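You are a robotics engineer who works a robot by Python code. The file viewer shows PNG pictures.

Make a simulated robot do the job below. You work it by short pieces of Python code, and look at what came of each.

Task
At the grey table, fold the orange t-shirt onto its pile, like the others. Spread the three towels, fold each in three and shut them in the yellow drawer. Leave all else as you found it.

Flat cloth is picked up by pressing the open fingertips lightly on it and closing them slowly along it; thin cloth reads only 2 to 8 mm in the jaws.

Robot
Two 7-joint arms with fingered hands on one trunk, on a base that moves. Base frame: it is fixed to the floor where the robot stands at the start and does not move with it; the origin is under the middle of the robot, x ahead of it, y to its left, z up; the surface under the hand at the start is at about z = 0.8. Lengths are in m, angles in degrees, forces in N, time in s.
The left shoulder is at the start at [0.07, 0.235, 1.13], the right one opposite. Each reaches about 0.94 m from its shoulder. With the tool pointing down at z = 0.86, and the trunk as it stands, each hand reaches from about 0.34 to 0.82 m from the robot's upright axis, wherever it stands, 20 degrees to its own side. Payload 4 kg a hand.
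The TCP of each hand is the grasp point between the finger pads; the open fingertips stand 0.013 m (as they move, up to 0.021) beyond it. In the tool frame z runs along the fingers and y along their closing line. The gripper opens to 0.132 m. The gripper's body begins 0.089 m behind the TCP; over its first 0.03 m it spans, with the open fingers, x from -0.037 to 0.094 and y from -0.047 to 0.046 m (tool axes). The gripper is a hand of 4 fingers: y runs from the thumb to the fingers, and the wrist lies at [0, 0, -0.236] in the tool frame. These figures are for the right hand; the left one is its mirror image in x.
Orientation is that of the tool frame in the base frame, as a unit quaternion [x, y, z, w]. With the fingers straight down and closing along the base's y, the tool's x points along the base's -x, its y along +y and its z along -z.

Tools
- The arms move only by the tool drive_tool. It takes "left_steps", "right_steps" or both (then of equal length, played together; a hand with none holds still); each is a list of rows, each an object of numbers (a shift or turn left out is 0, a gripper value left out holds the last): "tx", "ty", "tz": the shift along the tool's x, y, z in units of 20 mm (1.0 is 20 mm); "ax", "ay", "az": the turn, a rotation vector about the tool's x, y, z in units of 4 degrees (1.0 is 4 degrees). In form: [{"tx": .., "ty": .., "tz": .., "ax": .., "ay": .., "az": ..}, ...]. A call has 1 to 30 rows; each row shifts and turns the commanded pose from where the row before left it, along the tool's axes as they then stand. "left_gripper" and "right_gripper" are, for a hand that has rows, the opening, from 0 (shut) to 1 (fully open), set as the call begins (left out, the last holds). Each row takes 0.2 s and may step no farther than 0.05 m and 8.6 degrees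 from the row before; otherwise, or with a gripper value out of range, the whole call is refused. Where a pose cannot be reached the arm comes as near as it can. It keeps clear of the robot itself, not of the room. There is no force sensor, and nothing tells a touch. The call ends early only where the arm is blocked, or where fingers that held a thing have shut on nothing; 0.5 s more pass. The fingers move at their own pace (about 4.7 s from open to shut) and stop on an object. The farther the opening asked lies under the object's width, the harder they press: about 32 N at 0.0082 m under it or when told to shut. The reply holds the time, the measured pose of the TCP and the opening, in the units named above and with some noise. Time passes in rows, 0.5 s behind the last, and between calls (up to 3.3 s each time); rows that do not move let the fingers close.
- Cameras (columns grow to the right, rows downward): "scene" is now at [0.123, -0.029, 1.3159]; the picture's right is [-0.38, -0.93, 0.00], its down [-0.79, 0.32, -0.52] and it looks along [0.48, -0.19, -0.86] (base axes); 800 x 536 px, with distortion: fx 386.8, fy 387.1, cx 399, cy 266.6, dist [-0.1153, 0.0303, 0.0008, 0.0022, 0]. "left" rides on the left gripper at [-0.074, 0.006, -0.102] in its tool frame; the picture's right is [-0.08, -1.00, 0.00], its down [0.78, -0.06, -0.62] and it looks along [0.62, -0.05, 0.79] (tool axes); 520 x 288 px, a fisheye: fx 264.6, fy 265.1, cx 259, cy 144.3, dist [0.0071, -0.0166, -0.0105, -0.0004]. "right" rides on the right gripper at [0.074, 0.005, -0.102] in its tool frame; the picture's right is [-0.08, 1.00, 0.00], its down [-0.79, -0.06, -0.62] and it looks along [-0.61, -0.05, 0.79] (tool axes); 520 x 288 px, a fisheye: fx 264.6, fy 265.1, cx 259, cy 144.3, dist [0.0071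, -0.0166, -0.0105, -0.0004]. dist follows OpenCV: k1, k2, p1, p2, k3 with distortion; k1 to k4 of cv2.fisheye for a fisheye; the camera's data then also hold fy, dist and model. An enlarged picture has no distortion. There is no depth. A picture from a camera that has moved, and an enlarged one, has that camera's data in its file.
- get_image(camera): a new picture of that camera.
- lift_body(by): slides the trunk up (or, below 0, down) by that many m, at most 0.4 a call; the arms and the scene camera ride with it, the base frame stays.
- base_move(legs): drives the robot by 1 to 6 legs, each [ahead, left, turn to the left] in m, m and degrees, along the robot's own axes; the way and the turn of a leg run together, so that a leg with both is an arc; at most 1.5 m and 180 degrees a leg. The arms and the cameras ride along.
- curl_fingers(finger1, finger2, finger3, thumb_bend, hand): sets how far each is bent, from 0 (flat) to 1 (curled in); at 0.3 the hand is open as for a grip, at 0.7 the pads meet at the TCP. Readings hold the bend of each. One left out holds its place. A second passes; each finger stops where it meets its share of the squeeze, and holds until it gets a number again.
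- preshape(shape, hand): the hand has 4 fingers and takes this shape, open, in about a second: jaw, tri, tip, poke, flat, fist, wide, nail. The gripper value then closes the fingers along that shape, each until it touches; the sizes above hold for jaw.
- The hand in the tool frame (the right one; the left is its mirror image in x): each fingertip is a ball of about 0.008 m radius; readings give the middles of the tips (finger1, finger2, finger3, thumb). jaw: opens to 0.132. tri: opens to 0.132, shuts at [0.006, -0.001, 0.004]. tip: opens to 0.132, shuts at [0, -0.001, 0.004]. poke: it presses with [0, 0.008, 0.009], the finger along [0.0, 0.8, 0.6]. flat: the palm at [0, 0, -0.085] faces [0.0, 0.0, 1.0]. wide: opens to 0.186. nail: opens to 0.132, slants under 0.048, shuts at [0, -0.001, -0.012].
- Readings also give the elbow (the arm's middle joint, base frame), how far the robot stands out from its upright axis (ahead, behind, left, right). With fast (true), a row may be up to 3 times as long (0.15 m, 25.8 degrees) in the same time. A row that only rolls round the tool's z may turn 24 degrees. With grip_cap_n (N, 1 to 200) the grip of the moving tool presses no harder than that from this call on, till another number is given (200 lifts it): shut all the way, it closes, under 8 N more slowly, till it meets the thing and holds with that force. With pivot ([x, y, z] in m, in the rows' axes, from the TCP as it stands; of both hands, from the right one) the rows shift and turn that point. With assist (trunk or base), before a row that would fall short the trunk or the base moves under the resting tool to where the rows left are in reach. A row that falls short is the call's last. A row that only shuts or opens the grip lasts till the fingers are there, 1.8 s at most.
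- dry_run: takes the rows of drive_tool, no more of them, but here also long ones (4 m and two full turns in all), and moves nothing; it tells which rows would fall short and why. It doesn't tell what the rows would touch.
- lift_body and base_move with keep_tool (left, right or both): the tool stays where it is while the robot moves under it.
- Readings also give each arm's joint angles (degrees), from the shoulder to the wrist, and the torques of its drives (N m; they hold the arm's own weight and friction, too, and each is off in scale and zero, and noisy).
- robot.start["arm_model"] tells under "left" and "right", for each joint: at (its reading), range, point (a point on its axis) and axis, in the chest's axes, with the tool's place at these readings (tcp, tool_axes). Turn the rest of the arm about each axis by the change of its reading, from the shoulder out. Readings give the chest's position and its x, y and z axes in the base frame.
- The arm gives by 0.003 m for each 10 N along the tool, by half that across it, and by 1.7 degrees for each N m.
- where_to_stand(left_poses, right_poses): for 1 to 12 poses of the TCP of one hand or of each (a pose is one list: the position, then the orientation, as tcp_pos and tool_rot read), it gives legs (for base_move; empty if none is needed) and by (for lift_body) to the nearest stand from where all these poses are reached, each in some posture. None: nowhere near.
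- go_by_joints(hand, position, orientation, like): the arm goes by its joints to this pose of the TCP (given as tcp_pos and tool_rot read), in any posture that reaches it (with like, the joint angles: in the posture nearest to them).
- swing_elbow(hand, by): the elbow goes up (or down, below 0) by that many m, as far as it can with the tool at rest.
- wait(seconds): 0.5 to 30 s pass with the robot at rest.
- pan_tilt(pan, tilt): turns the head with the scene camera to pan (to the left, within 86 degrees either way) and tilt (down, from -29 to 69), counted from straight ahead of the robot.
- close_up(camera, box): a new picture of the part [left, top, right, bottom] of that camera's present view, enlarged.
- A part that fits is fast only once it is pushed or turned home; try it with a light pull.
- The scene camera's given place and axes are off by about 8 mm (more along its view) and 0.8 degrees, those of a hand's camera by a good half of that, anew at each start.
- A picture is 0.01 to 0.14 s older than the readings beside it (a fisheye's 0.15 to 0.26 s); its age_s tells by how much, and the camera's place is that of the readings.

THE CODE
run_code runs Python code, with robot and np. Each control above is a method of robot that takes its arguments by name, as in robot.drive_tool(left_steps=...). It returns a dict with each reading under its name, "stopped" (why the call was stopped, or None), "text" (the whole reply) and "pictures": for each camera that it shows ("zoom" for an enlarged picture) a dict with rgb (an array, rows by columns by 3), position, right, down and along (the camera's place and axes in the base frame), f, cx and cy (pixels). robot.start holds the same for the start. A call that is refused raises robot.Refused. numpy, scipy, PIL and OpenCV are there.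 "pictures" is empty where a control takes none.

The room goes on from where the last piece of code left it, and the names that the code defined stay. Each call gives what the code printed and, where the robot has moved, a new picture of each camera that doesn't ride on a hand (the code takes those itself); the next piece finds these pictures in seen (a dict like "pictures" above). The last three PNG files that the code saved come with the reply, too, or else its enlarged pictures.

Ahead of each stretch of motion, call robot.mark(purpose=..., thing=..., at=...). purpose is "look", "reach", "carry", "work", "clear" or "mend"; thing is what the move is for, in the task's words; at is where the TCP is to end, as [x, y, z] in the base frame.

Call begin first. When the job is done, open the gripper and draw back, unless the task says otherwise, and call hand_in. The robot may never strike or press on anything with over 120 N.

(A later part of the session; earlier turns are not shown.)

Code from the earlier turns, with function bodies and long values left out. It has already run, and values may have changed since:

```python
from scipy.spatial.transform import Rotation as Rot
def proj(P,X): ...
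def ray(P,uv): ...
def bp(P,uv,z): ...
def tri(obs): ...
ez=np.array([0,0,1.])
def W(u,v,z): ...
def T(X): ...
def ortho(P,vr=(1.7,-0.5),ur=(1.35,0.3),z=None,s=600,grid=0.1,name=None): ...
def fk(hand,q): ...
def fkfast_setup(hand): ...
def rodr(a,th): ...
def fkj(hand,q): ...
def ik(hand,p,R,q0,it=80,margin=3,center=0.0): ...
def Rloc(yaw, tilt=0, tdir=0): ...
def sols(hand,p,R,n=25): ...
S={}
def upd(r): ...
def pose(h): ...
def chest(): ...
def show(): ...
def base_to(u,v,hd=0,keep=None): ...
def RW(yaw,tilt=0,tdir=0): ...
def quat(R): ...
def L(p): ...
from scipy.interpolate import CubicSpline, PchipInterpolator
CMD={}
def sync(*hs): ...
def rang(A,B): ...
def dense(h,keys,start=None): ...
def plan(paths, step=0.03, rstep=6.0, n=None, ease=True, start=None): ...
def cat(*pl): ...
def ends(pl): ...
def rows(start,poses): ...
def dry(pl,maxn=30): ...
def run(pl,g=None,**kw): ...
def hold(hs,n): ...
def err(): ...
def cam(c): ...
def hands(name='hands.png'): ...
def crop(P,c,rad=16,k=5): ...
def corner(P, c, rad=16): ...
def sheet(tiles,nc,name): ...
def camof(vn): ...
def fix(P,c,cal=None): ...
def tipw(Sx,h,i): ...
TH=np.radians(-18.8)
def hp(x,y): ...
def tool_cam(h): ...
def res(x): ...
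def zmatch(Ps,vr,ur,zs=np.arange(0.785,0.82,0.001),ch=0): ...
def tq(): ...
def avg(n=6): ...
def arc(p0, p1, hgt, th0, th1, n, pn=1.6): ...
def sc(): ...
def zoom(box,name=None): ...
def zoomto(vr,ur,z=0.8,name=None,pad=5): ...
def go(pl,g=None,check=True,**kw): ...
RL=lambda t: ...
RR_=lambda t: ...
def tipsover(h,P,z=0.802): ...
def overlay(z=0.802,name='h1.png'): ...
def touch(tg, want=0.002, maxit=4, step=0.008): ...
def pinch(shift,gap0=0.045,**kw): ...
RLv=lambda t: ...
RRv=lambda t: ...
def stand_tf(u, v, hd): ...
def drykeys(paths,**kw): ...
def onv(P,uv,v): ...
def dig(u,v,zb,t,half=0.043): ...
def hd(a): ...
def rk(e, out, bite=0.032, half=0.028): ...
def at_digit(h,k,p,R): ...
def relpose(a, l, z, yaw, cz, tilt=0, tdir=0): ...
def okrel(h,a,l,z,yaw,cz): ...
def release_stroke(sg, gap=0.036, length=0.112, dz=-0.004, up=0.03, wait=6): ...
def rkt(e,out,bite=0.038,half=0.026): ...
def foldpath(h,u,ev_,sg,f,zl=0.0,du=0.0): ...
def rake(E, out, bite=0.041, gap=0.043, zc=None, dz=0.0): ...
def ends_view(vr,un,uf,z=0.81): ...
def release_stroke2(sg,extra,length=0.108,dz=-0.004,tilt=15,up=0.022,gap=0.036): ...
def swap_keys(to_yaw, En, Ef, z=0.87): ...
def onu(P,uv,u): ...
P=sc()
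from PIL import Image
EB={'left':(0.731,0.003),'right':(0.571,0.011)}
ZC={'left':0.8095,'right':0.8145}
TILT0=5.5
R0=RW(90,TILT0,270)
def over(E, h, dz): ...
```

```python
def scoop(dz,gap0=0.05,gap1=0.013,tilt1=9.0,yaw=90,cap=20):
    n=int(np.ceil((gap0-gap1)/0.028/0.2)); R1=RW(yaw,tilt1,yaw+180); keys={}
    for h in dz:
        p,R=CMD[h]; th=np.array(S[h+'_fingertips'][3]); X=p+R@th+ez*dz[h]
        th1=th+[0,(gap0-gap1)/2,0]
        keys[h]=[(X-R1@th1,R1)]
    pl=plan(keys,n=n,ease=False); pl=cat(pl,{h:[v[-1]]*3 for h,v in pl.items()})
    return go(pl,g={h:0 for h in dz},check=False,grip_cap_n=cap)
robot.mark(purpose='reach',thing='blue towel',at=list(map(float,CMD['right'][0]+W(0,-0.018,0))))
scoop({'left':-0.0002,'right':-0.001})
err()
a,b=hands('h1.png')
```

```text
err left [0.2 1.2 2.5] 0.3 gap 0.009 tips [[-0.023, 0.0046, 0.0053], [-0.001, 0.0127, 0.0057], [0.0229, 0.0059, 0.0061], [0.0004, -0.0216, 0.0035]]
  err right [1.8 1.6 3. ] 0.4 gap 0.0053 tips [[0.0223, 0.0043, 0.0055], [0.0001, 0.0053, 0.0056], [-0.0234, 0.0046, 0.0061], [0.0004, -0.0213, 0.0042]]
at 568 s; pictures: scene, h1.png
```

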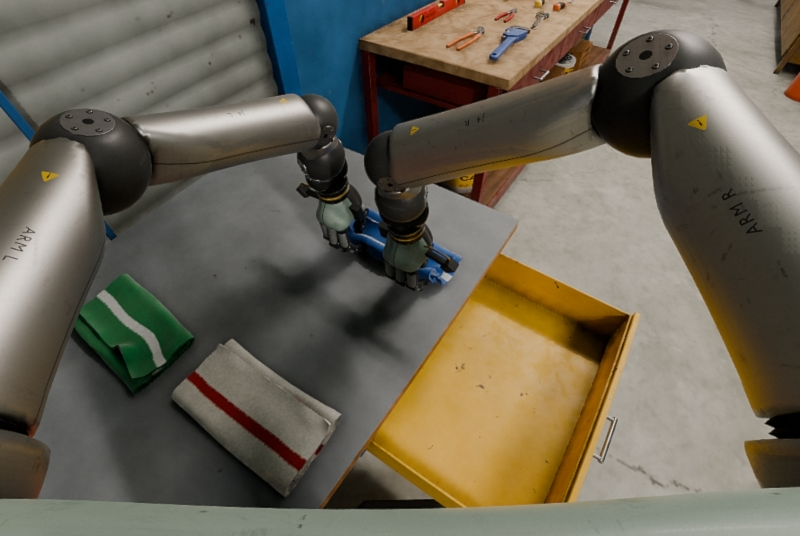

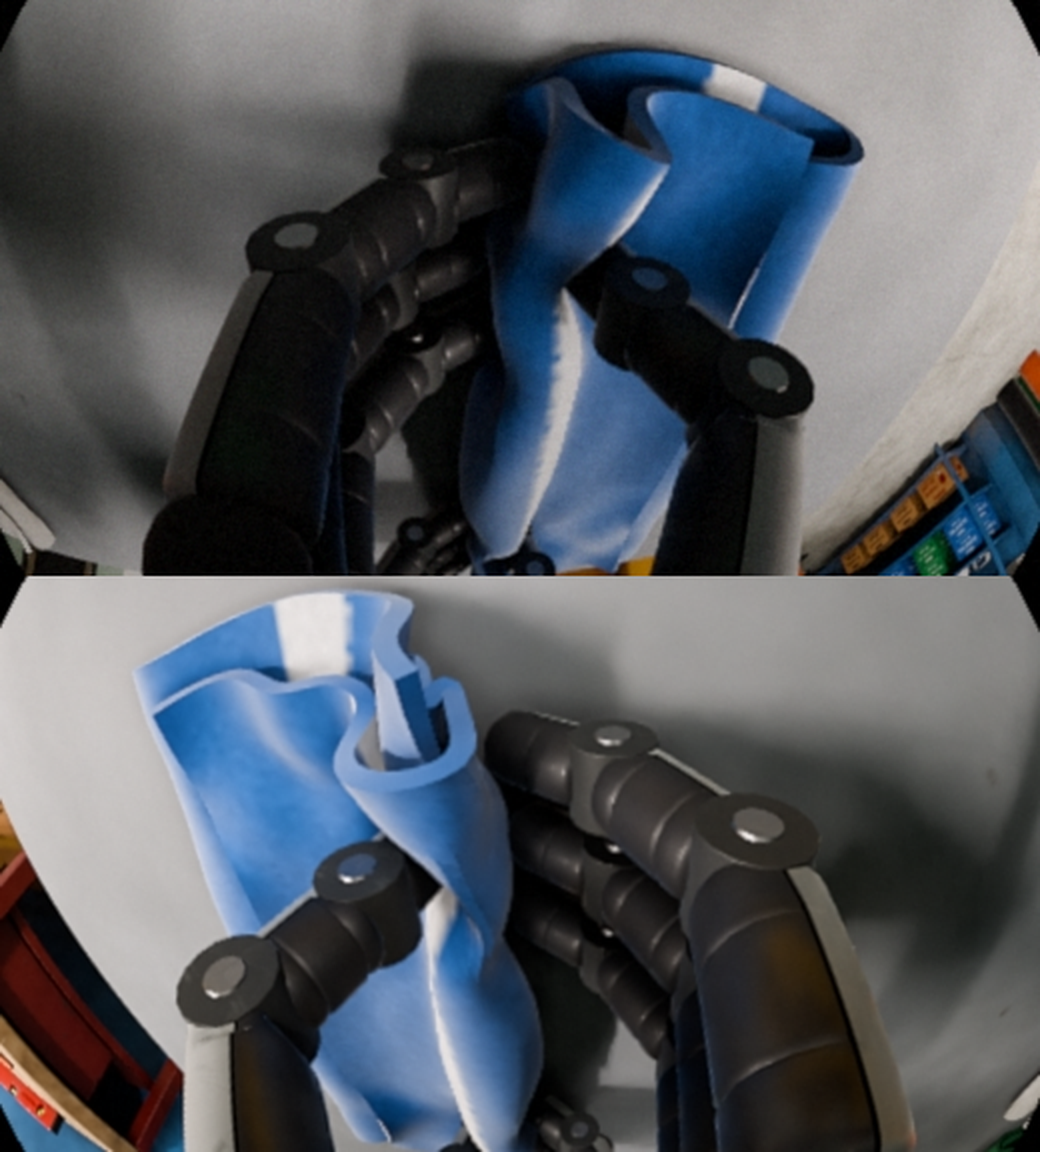

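```python
robot.mark(purpose='carry',thing='blue towel',at=list(map(float,W(0.571,-0.06,0.95))))
p1=plan({h:[CMD[h][0]+ez*0.006] for h in EB},n=2,ease=False)
p2=plan({h:[(CMD[h][0]+W(0,-0.008,0.045),RW(90,5,270)),(W(EB[h][0],-0.06+(0.004 if h=='right' else -0.004),0.95+(0.005 if h=='right' else 0)),RW(90))] for h in EB},step=0.02,start=ends(p1))
go(cat(p1,p2))
err()
a,b=hands('h1.png')
```

```text
err left [-0.6 -1.7  0.1] 0.1 gap 0.0068 tips [[-0.0225, -0.0002, 0.005], [-0.0001, 0.0119, 0.0058], [0.0233, 0.0043, 0.0049], [0.0001, -0.0151, 0.0024]]
  err right [ 0.9 -0.4  1. ] 0.2 gap 0.0053 tips [[0.0227, 0.0006, 0.0038], [0.0003, 0.0059, 0.0046], [-0.023, 0.0022, 0.0046], [-0.0004, -0.018, 0.0032]]
at 572 s; pictures: scene, h1.png
```

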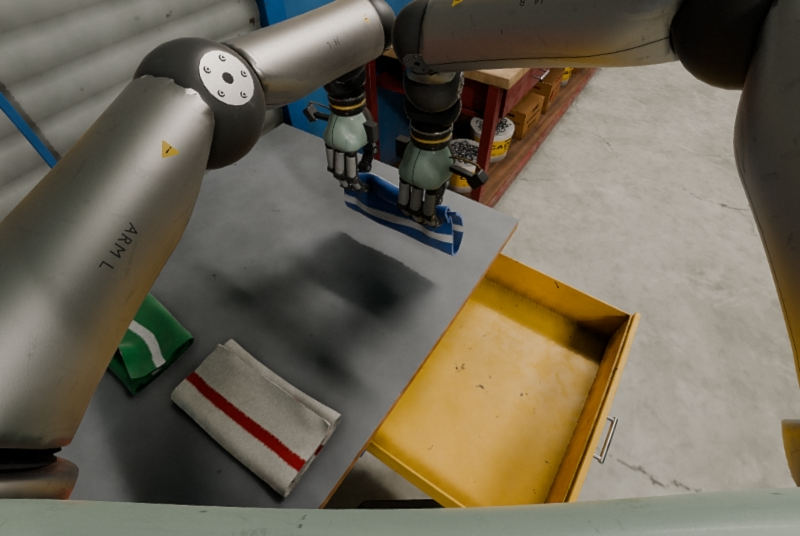

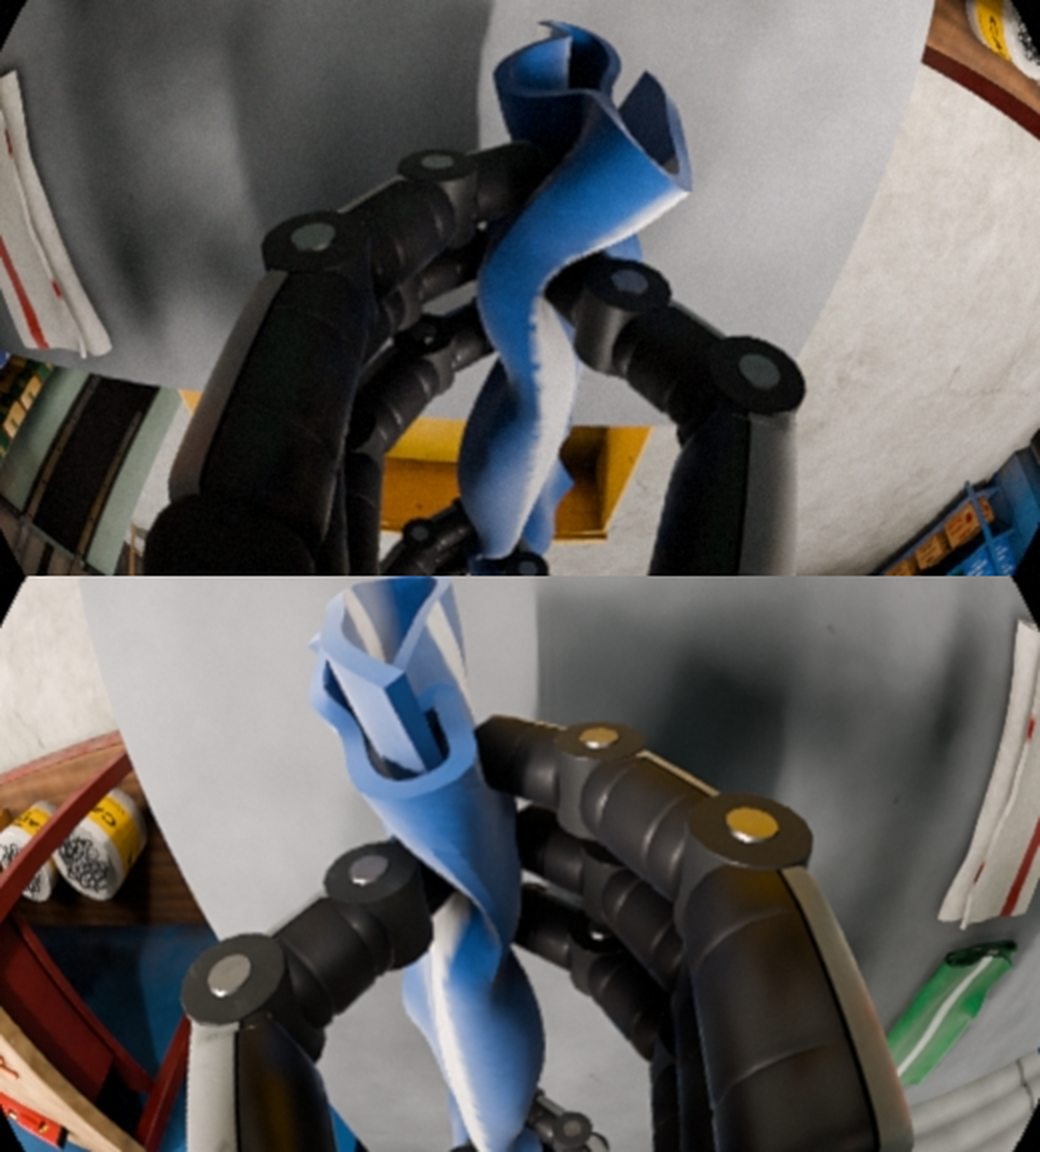

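```python
robot.mark(purpose='carry',thing='blue towel',at=list(map(float,W(0.23,0.097,0.79))))
r=base_to(0.262,0.467,-90); sync(); show()
a,b=hands('h1.png')
```

```text
t 573.9 base uv [0.2608 0.4679] hd -90.2 chest z 1.2169 out [0.77, 0.29, 0.3, 0.32]
  left [ 0.3337 -0.2412  0.9501] y [0.58 0.82 0.  ] z [ 0.  0. -1.] gap 0.0065 q [103.4, -10.6, -140.8, 31.1, -70.2, 51.6, -80.1] elb [0.41 0.06 1.27]
  right [ 0.2101 -0.1417  0.9558] y [ 0.57  0.82 -0.  ] z [ 0. -0. -1.] gap 0.005 q [114.1, 5.9, -122.9, 75.9, -66.0, 30.1, 14.4] elb [0.01 0.07 1.34]
at 574 s; pictures: scene, h1.png
```

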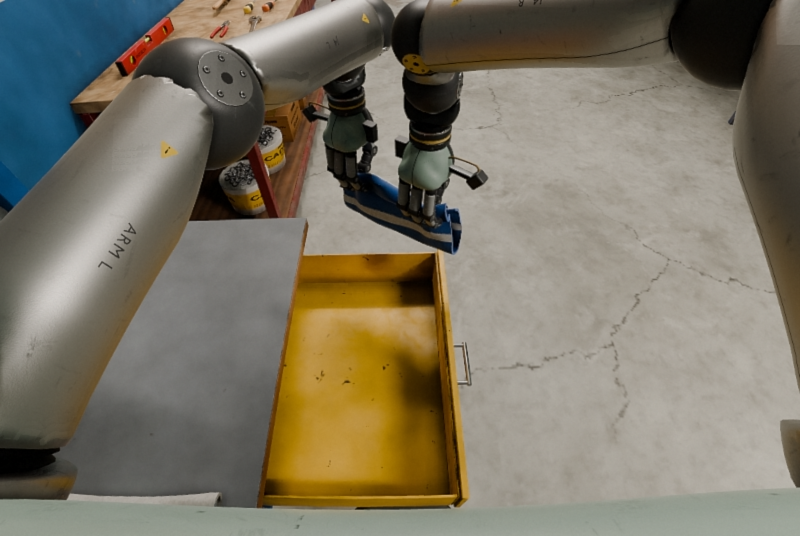

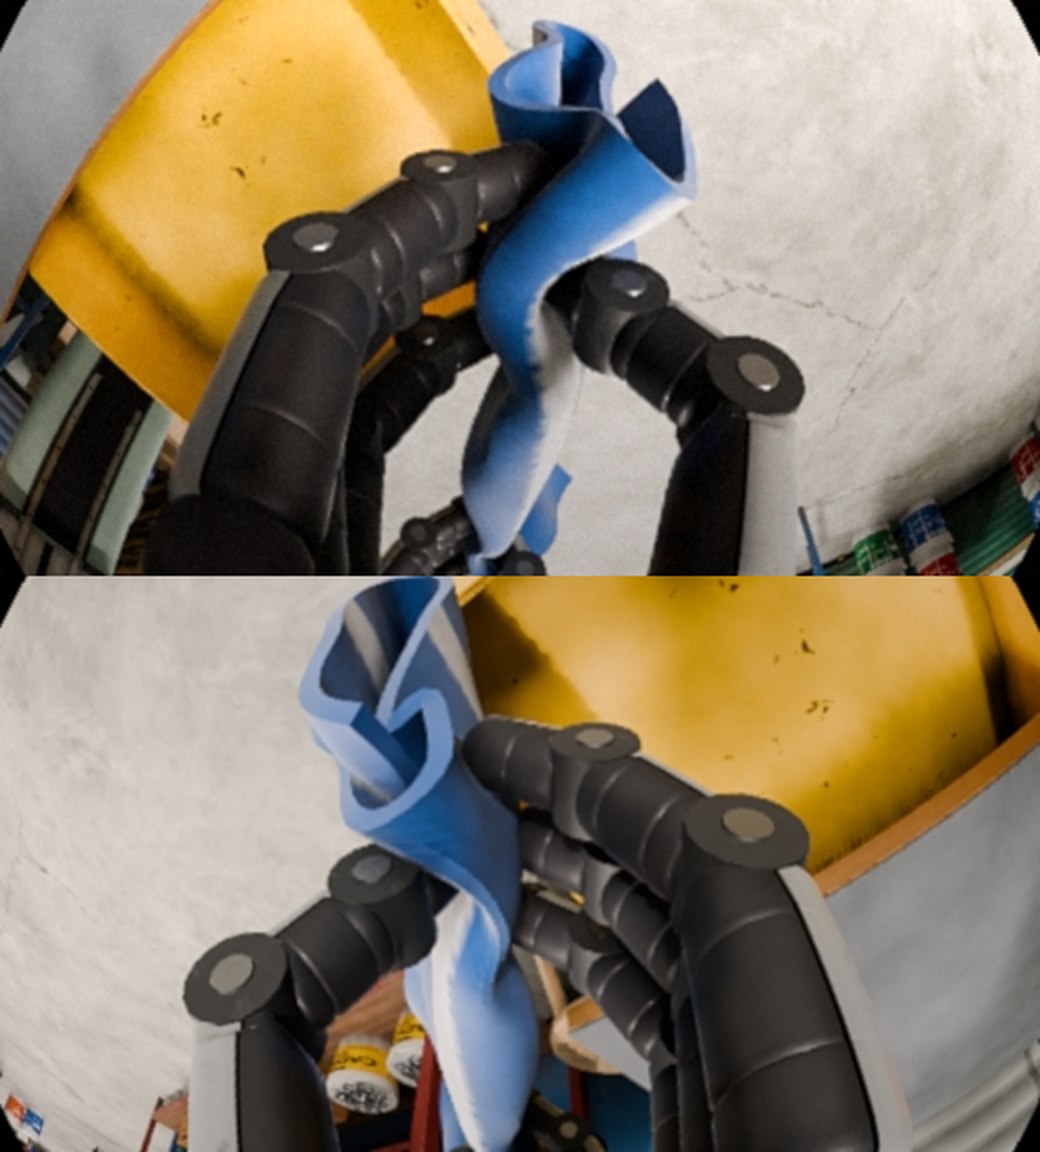

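```python
def rigid(cs,yaws,n=24):
    # both hands move as one body; cs: centre keys (table coords, first is implied), yaws: turn keys in degrees
    C0=(CMD['left'][0]+CMD['right'][0])/2
    Cs=np.array([C0]+[W(*c) for c in cs]); Y=np.r_[0,yaws]
    d=np.r_[0,np.cumsum(np.linalg.norm(np.diff(Cs,axis=0),axis=1)+np.abs(np.diff(Y))*0.0014)]
    s=np.linspace(0,d[-1],n+1)[1:]
    C=PchipInterpolator(d,Cs)(s); Yy=PchipInterpolator(d,Y)(s)
    out={}
    for h in CMD:
        p,R=CMD[h]; out[h]=[]
        for c,y in zip(C,Yy):
            Q=Rot.from_euler('z',y,degrees=True).as_matrix(); out[h].append((c+Q@(p-C0),Q@R))
    return out
d=T(CMD['left'][0]-CMD['right'][0]); ang=np.degrees(np.arctan2(d[1],d[0])); print(ang,np.linalg.norm(d))
K=rigid([(0.262,-0.06,0.935),(0.235,0.017,0.875),(0.224,0.017,0.79)],[(-90-ang)*0.62,(-90-ang),(-90-ang)])
for h in K: print(h,T(K[h][-1][0]),T(K[h][-1][1][:,1]))
K2={h:K[h]+[(K[h][-1][0]+W(0.06,0,-0.05),K[h][-1][1]),(K[h][-1][0]+W(0.095,0,-0.11),K[h][-1][1]),(K[h][-1][0]+W(0.145,0,-0.11),K[h][-1][1])] for h in K}
print(drykeys(K2,step=0.025))
```

```text
-38.831215398852905 0.15887196102522305
left [ 0.224  -0.0624  0.7872] [0.9981 0.0615 0.    ]
right [0.224  0.0964 0.7929] [ 0.9977  0.0678 -0.0009]
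every row is in reach
at 574 s; pictures: scene
```

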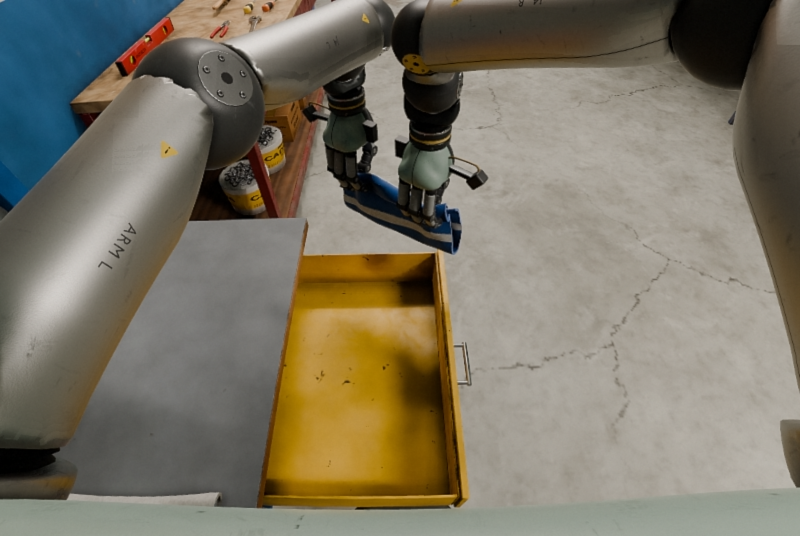

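```python
K=rigid([(0.265,-0.06,0.935),(0.24,0.017,0.875),(0.228,0.017,0.785)],[(-90-ang)*0.62,(-90-ang),(-90-ang)])
go(plan(K,step=0.025))
err()
a,b=hands('h1.png')
zoomto((0.27,-0.23),(0.15,0.47),0.70,'z.png')
```

```text
err left [ 0.4  2.5 -0.7] 0.2 gap 0.0062 tips [[-0.0233, -0.0003, 0.0049], [-0.0001, 0.0119, 0.0058], [0.024, 0.0019, 0.0047], [0.0001, -0.014, 0.001]]
  err right [-1.   0.1 -0.8] 0.1 gap 0.0047 tips [[0.0225, -0.0024, 0.0027], [0.0, 0.0063, 0.0059], [-0.0231, 0.0013, 0.0047], [0.0001, -0.0153, 0.003]]
at 578 s; pictures: scene, h1.png, z.png
```

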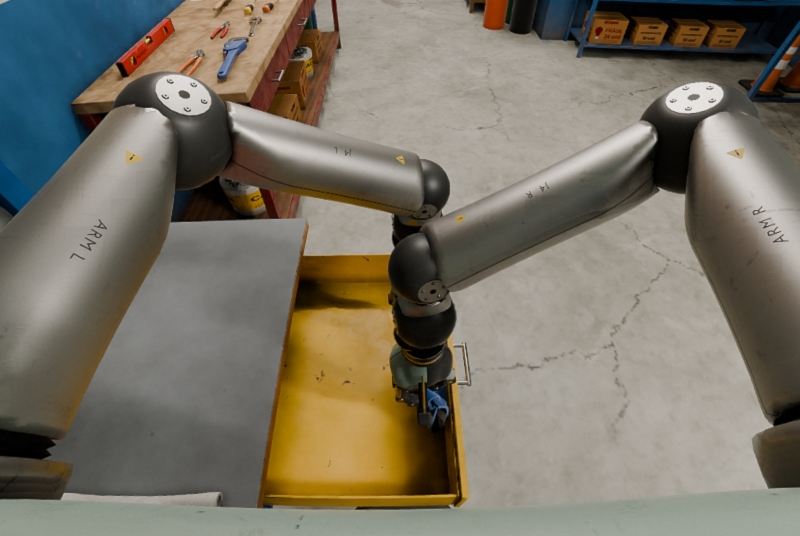

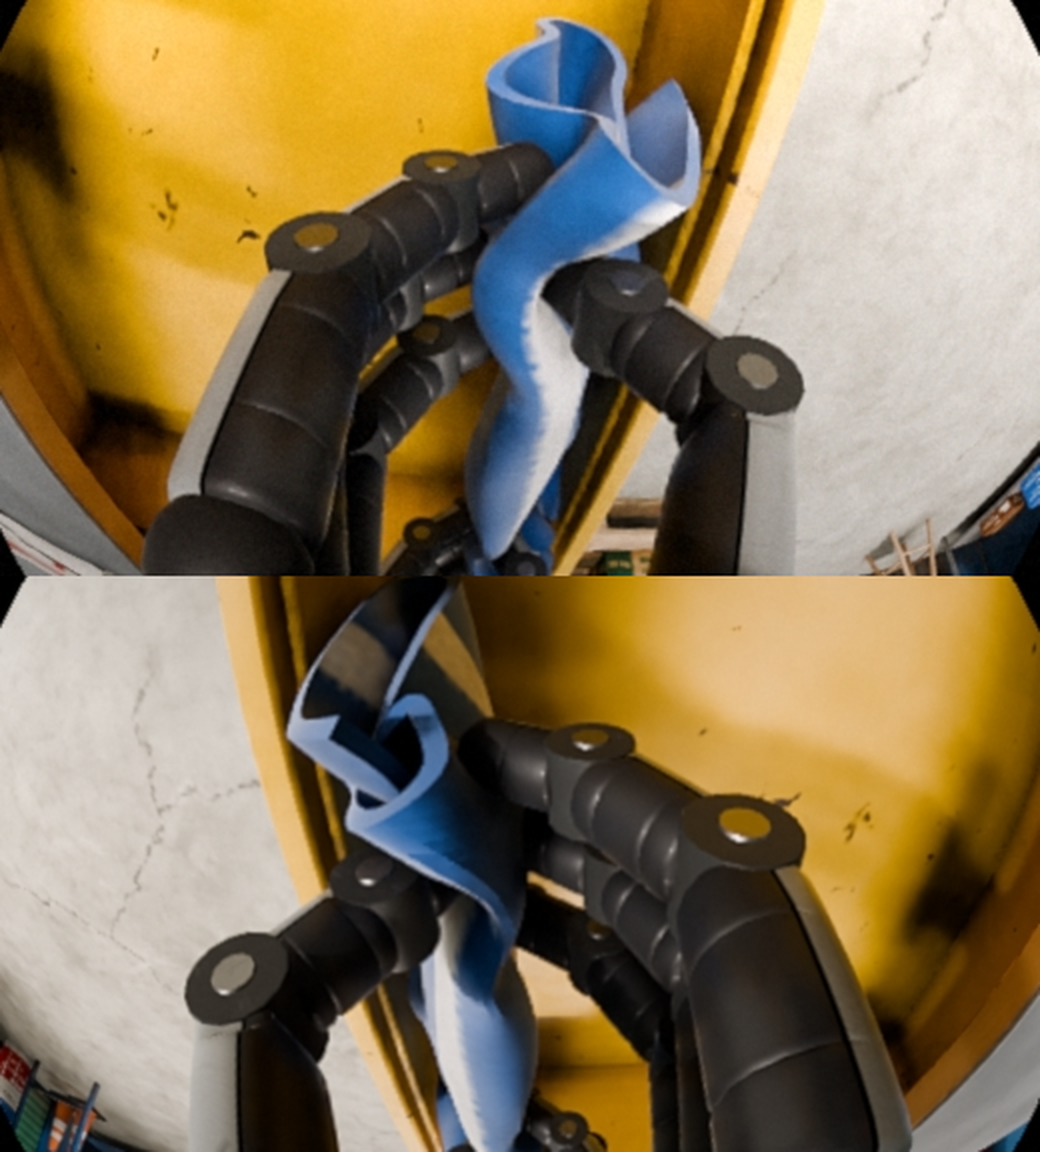

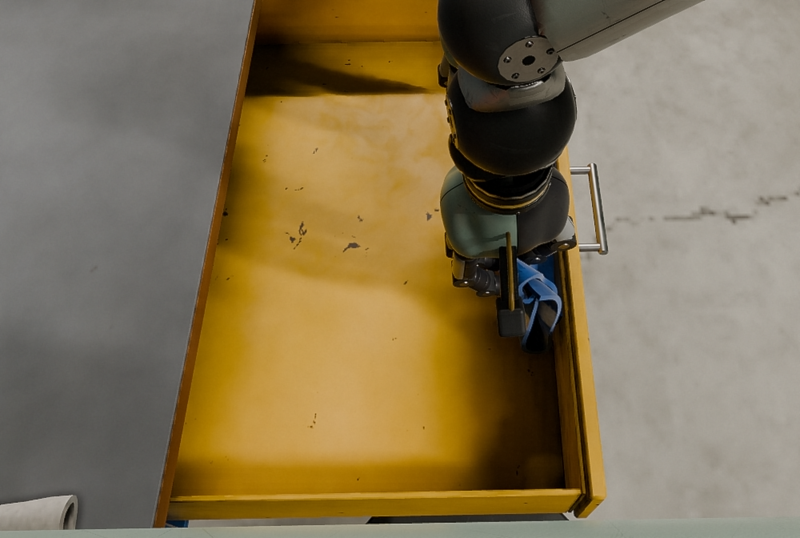

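```python
robot.mark(purpose='carry',thing='blue towel',at=list(map(float,W(0.325,0.097,0.686))))
K=rigid([(0.233,0.017,0.760),(0.262,0.017,0.738),(0.298,0.017,0.712),(0.322,0.017,0.684)],[0,0,0,0])
go(plan(K,step=0.014))
err()
a,b=hands('h1.png')
zoomto((0.27,-0.23),(0.15,0.47),0.70,'z.png')
```

```text
err left [ 0.6  3.  -1.3] 0.3 gap 0.0062 tips [[-0.0233, -0.0003, 0.0049], [-0.0001, 0.0119, 0.0058], [0.024, 0.0019, 0.0047], [0.0001, -0.014, 0.001]]
  err right [-0.2  0.1 -0.3] 0.2 gap 0.0047 tips [[0.0225, -0.0024, 0.0027], [0.0, 0.0063, 0.0059], [-0.0231, 0.0013, 0.0047], [0.0001, -0.0153, 0.003]]
at 581 s; pictures: scene, h1.png, z.png
```

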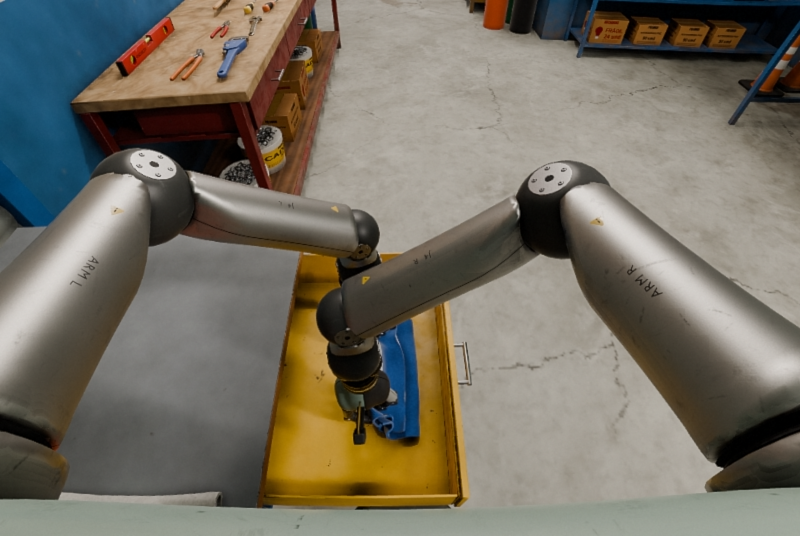

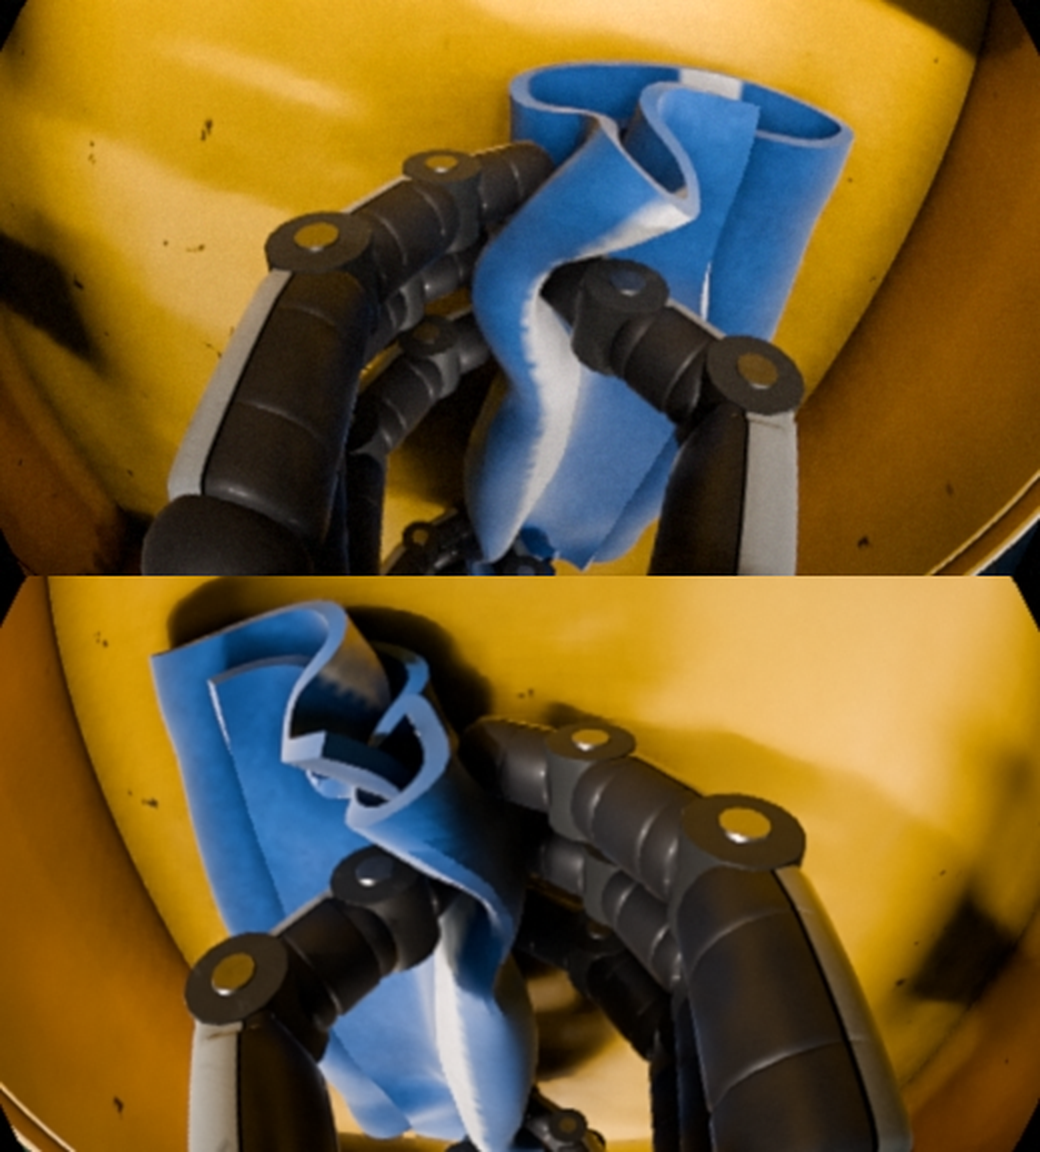

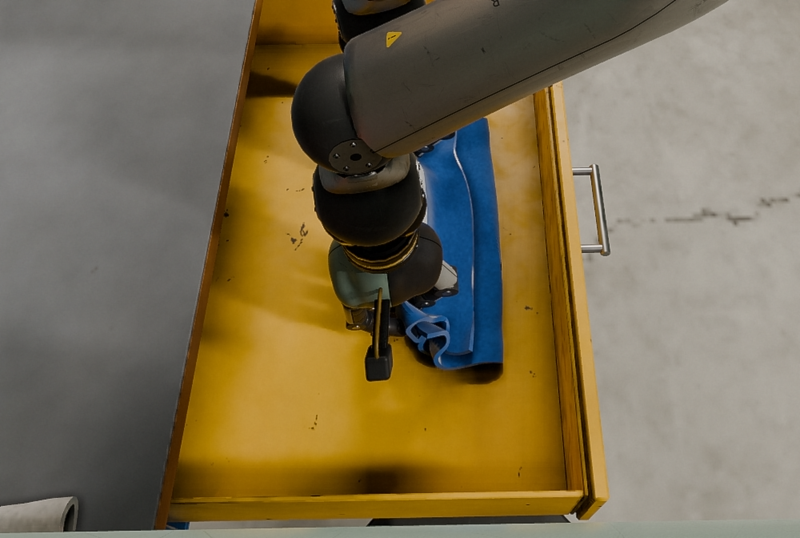

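```python
robot.mark(purpose='clear',thing='blue towel',at=list(map(float,W(0.36,0.097,0.75))))
p1=plan({h:[CMD[h][0]+W(0.030,0,0)] for h in CMD},n=9,ease=False)
go(p1,g={'left':0.055,'right':0.055})
err()
a,b=hands('h1.png')
```

```text
err left [ 1.3  2.6 -0.5] 0.3 gap 0.0558 tips [[-0.0225, 0.0368, 0.0052], [0.0007, 0.0367, 0.0048], [0.0232, 0.0359, 0.0055], [-0.0002, -0.0376, 0.002]]
  err right [-0.3  0.9  0.5] 0.2 gap 0.0558 tips [[0.0233, 0.036, 0.0055], [-0.0005, 0.0367, 0.0048], [-0.0227, 0.0358, 0.0051], [0.0002, -0.0372, 0.0031]]
at 584 s; pictures: scene, h1.png
```

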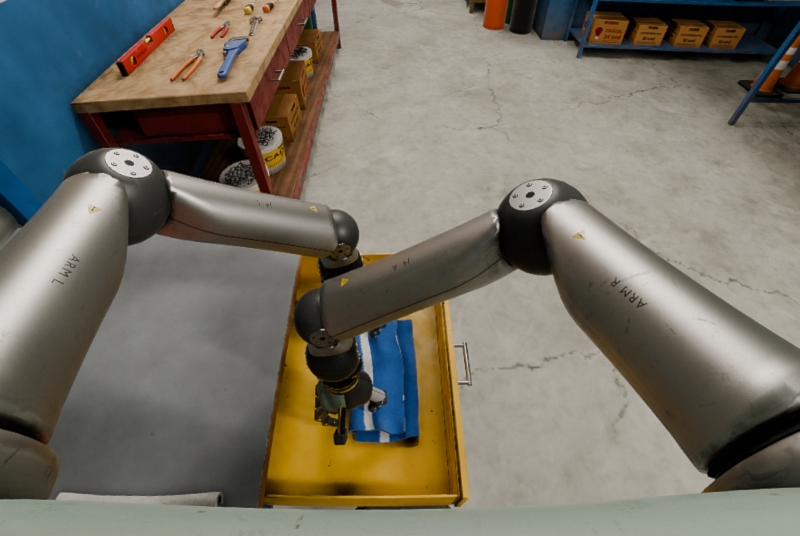

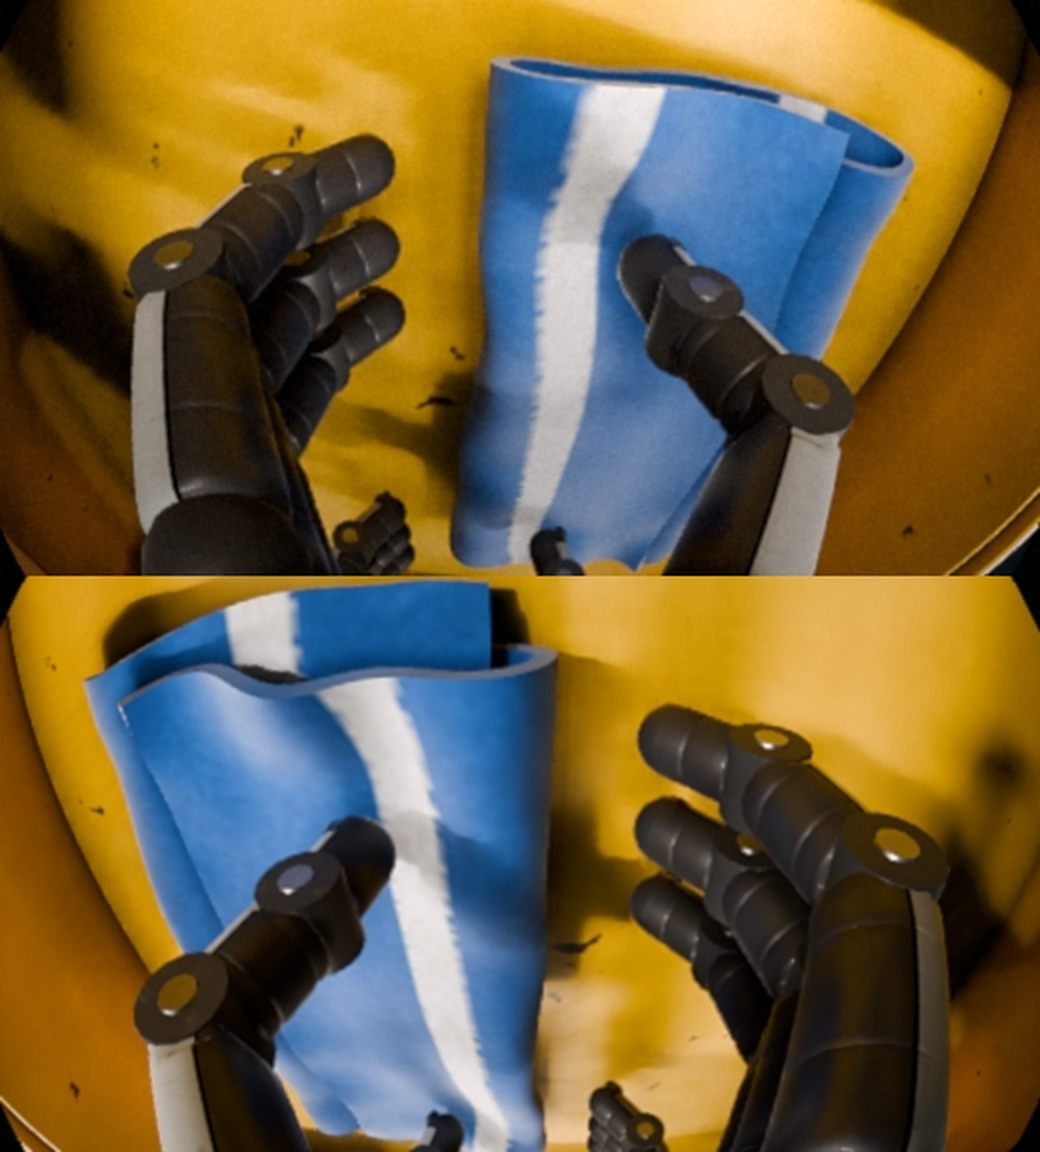

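```python
def relto(p,R,stand):
    # the pose (table coords p, base-frame R) that a hand needs NOW so that it is at (p,R) once the base stands at 'stand'
    x,y,h=S['robot x, y, heading']; B0=np.array([x,y,0.]); B1=W(stand[0],stand[1],0)
    Q=Rot.from_euler('z',np.radians(h)-(np.radians(stand[2])+TH)).as_matrix()
    return B0+Q@(W(*p)-B1),Q@R
stW=(0.225,0.545,-42)
tw={'left':(0.721,0.394),'right':(0.561,0.394)}
keys={}
for h in tw:
    p,R=relto((*tw[h],0.90),RW(90),stW); print(h,T(p),T(R[:,1]))
    keys[h]=[(CMD[h][0]+W(-0.004,0,0.06),CMD[h][1]),(CMD[h][0]+W(-0.004,0,0.155),CMD[h][1]),(p,R)]
print(drykeys(keys))
k2={h:keys[h]+[relto((*tw[h],0.812),RW(90,5.5,270),stW),relto((tw[h][0],tw[h][1]-0.02,0.812),RW(90,9,270),stW),relto((tw[h][0],tw[h][1]-0.05,0.95),RW(90),stW)] for h in keys}
print(drykeys(k2))
```

```text
left [ 0.4789 -0.0025  0.9   ] [0.7455 0.6665 0.    ]
right [0.3722 0.1168 0.9   ] [0.7455 0.6665 0.    ]
every row is in reach
every row is in reach
at 584 s; pictures: scene
```

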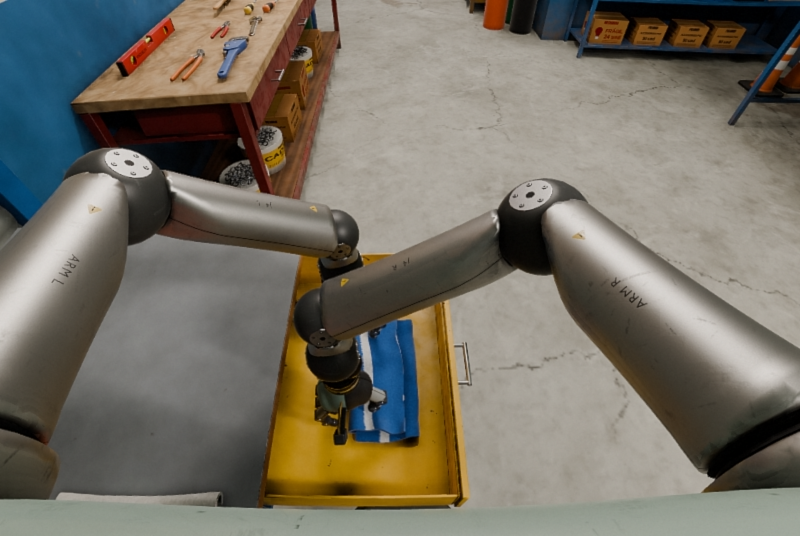

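```python
robot.mark(purpose='clear',thing='blue towel',at=list(map(float,keys['right'][-1][0])))
go(plan(keys,step=0.03))
err()
a,b=hands('h1.png')
P=sc()
Image.fromarray(ortho(P,(0.30,-0.26),(0.50,0.10),0.665,s=2000,grid=0.05)).save('o1.png')
```

```text
err left [ 0.7  2.3 -0.5] 0.2 gap 0.0558 tips [[-0.0225, 0.0368, 0.0052], [0.0007, 0.0367, 0.0048], [0.0232, 0.0359, 0.0055], [-0.0002, -0.0376, 0.002]]
  err right [-0.1  0.8 -0.4] 0.3 gap 0.0558 tips [[0.0233, 0.036, 0.0055], [-0.0005, 0.0367, 0.0048], [-0.0227, 0.0358, 0.0051], [0.0002, -0.0372, 0.0031]]
at 587 s; pictures: scene, h1.png, o1.png
```

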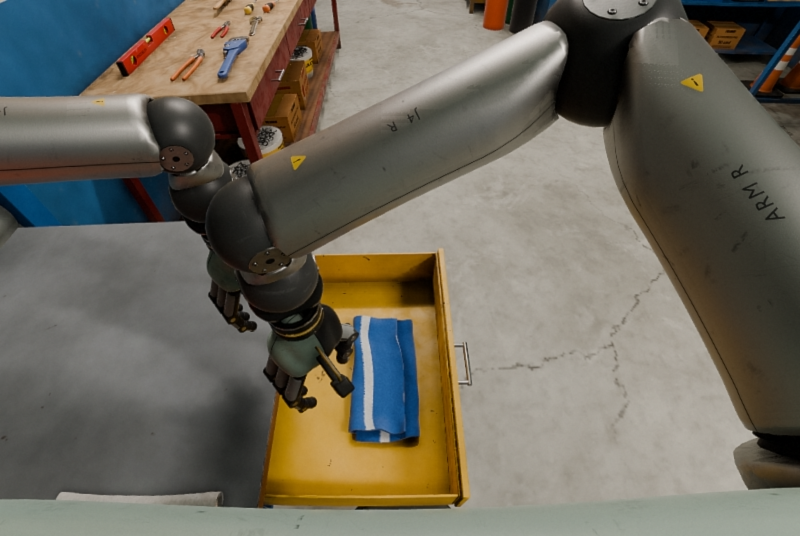

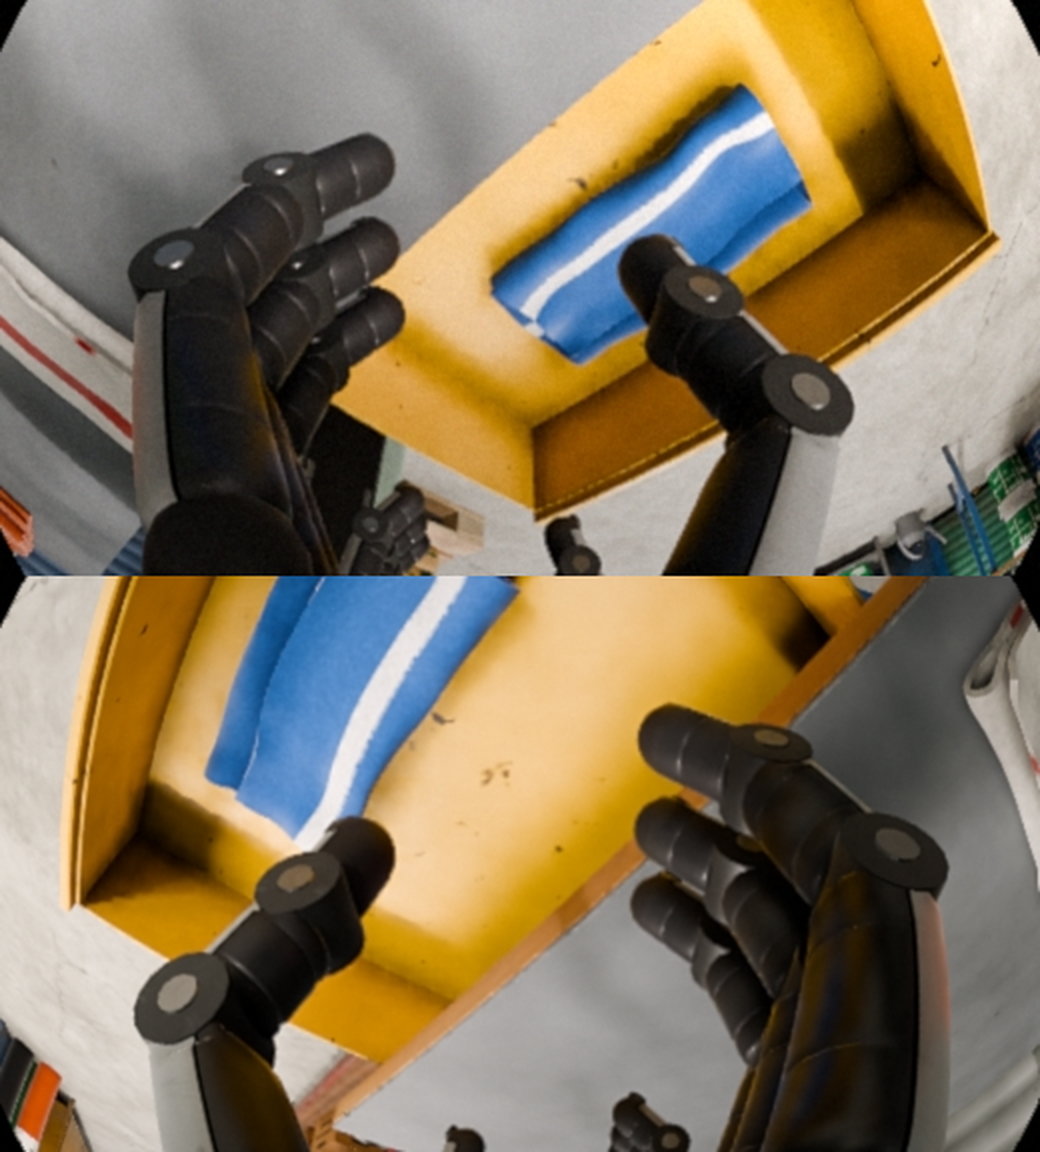

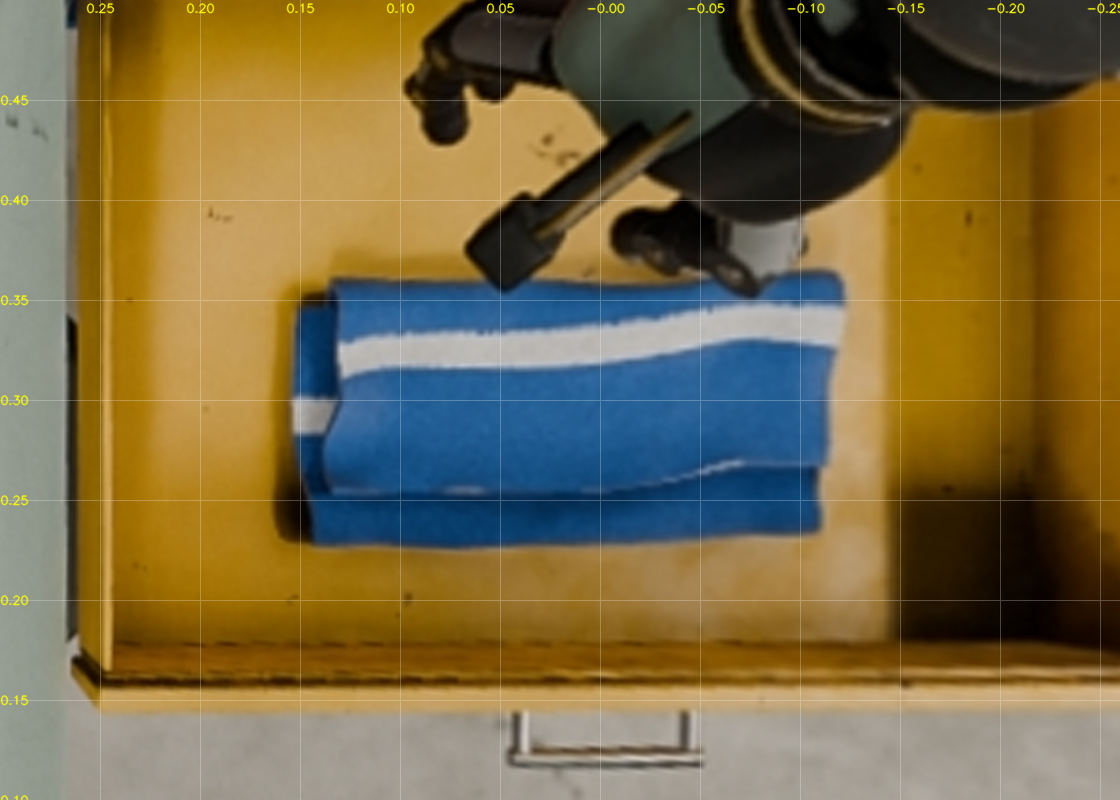

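```python
robot.mark(purpose='reach',thing='white towel',at=list(map(float,W(0.561,0.394,0.90))))
r=base_to(*stW); sync(); show()
a,b=overlay(0.802,'h1.png')
Ps=ends_view((0.46,0.22),0.512,0.77,z=0.81)
```

```text
t 589.5 base uv [0.2215 0.5382] hd -41.9 chest z 1.2175 out [0.54, 0.29, 0.54, 0.3]
  left [0.7161 0.3961 0.8992] y [0. 1. 0.] z [-0.  0. -1.] gap 0.0558 q [111.4, 43.5, -118.8, 117.7, -70.9, 7.4, -66.7] elb [0.77 0.66 1.3 ]
  right [0.5577 0.3939 0.8996] y [-0.  1. -0.] z [-0. -0. -1.] gap 0.0558 q [107.8, -9.2, -105.5, 106.4, -67.6, 11.7, 73.5] elb [0.42 0.17 1.31]
at 589 s; pictures: scene, h1.png, h.png, o1.png
```

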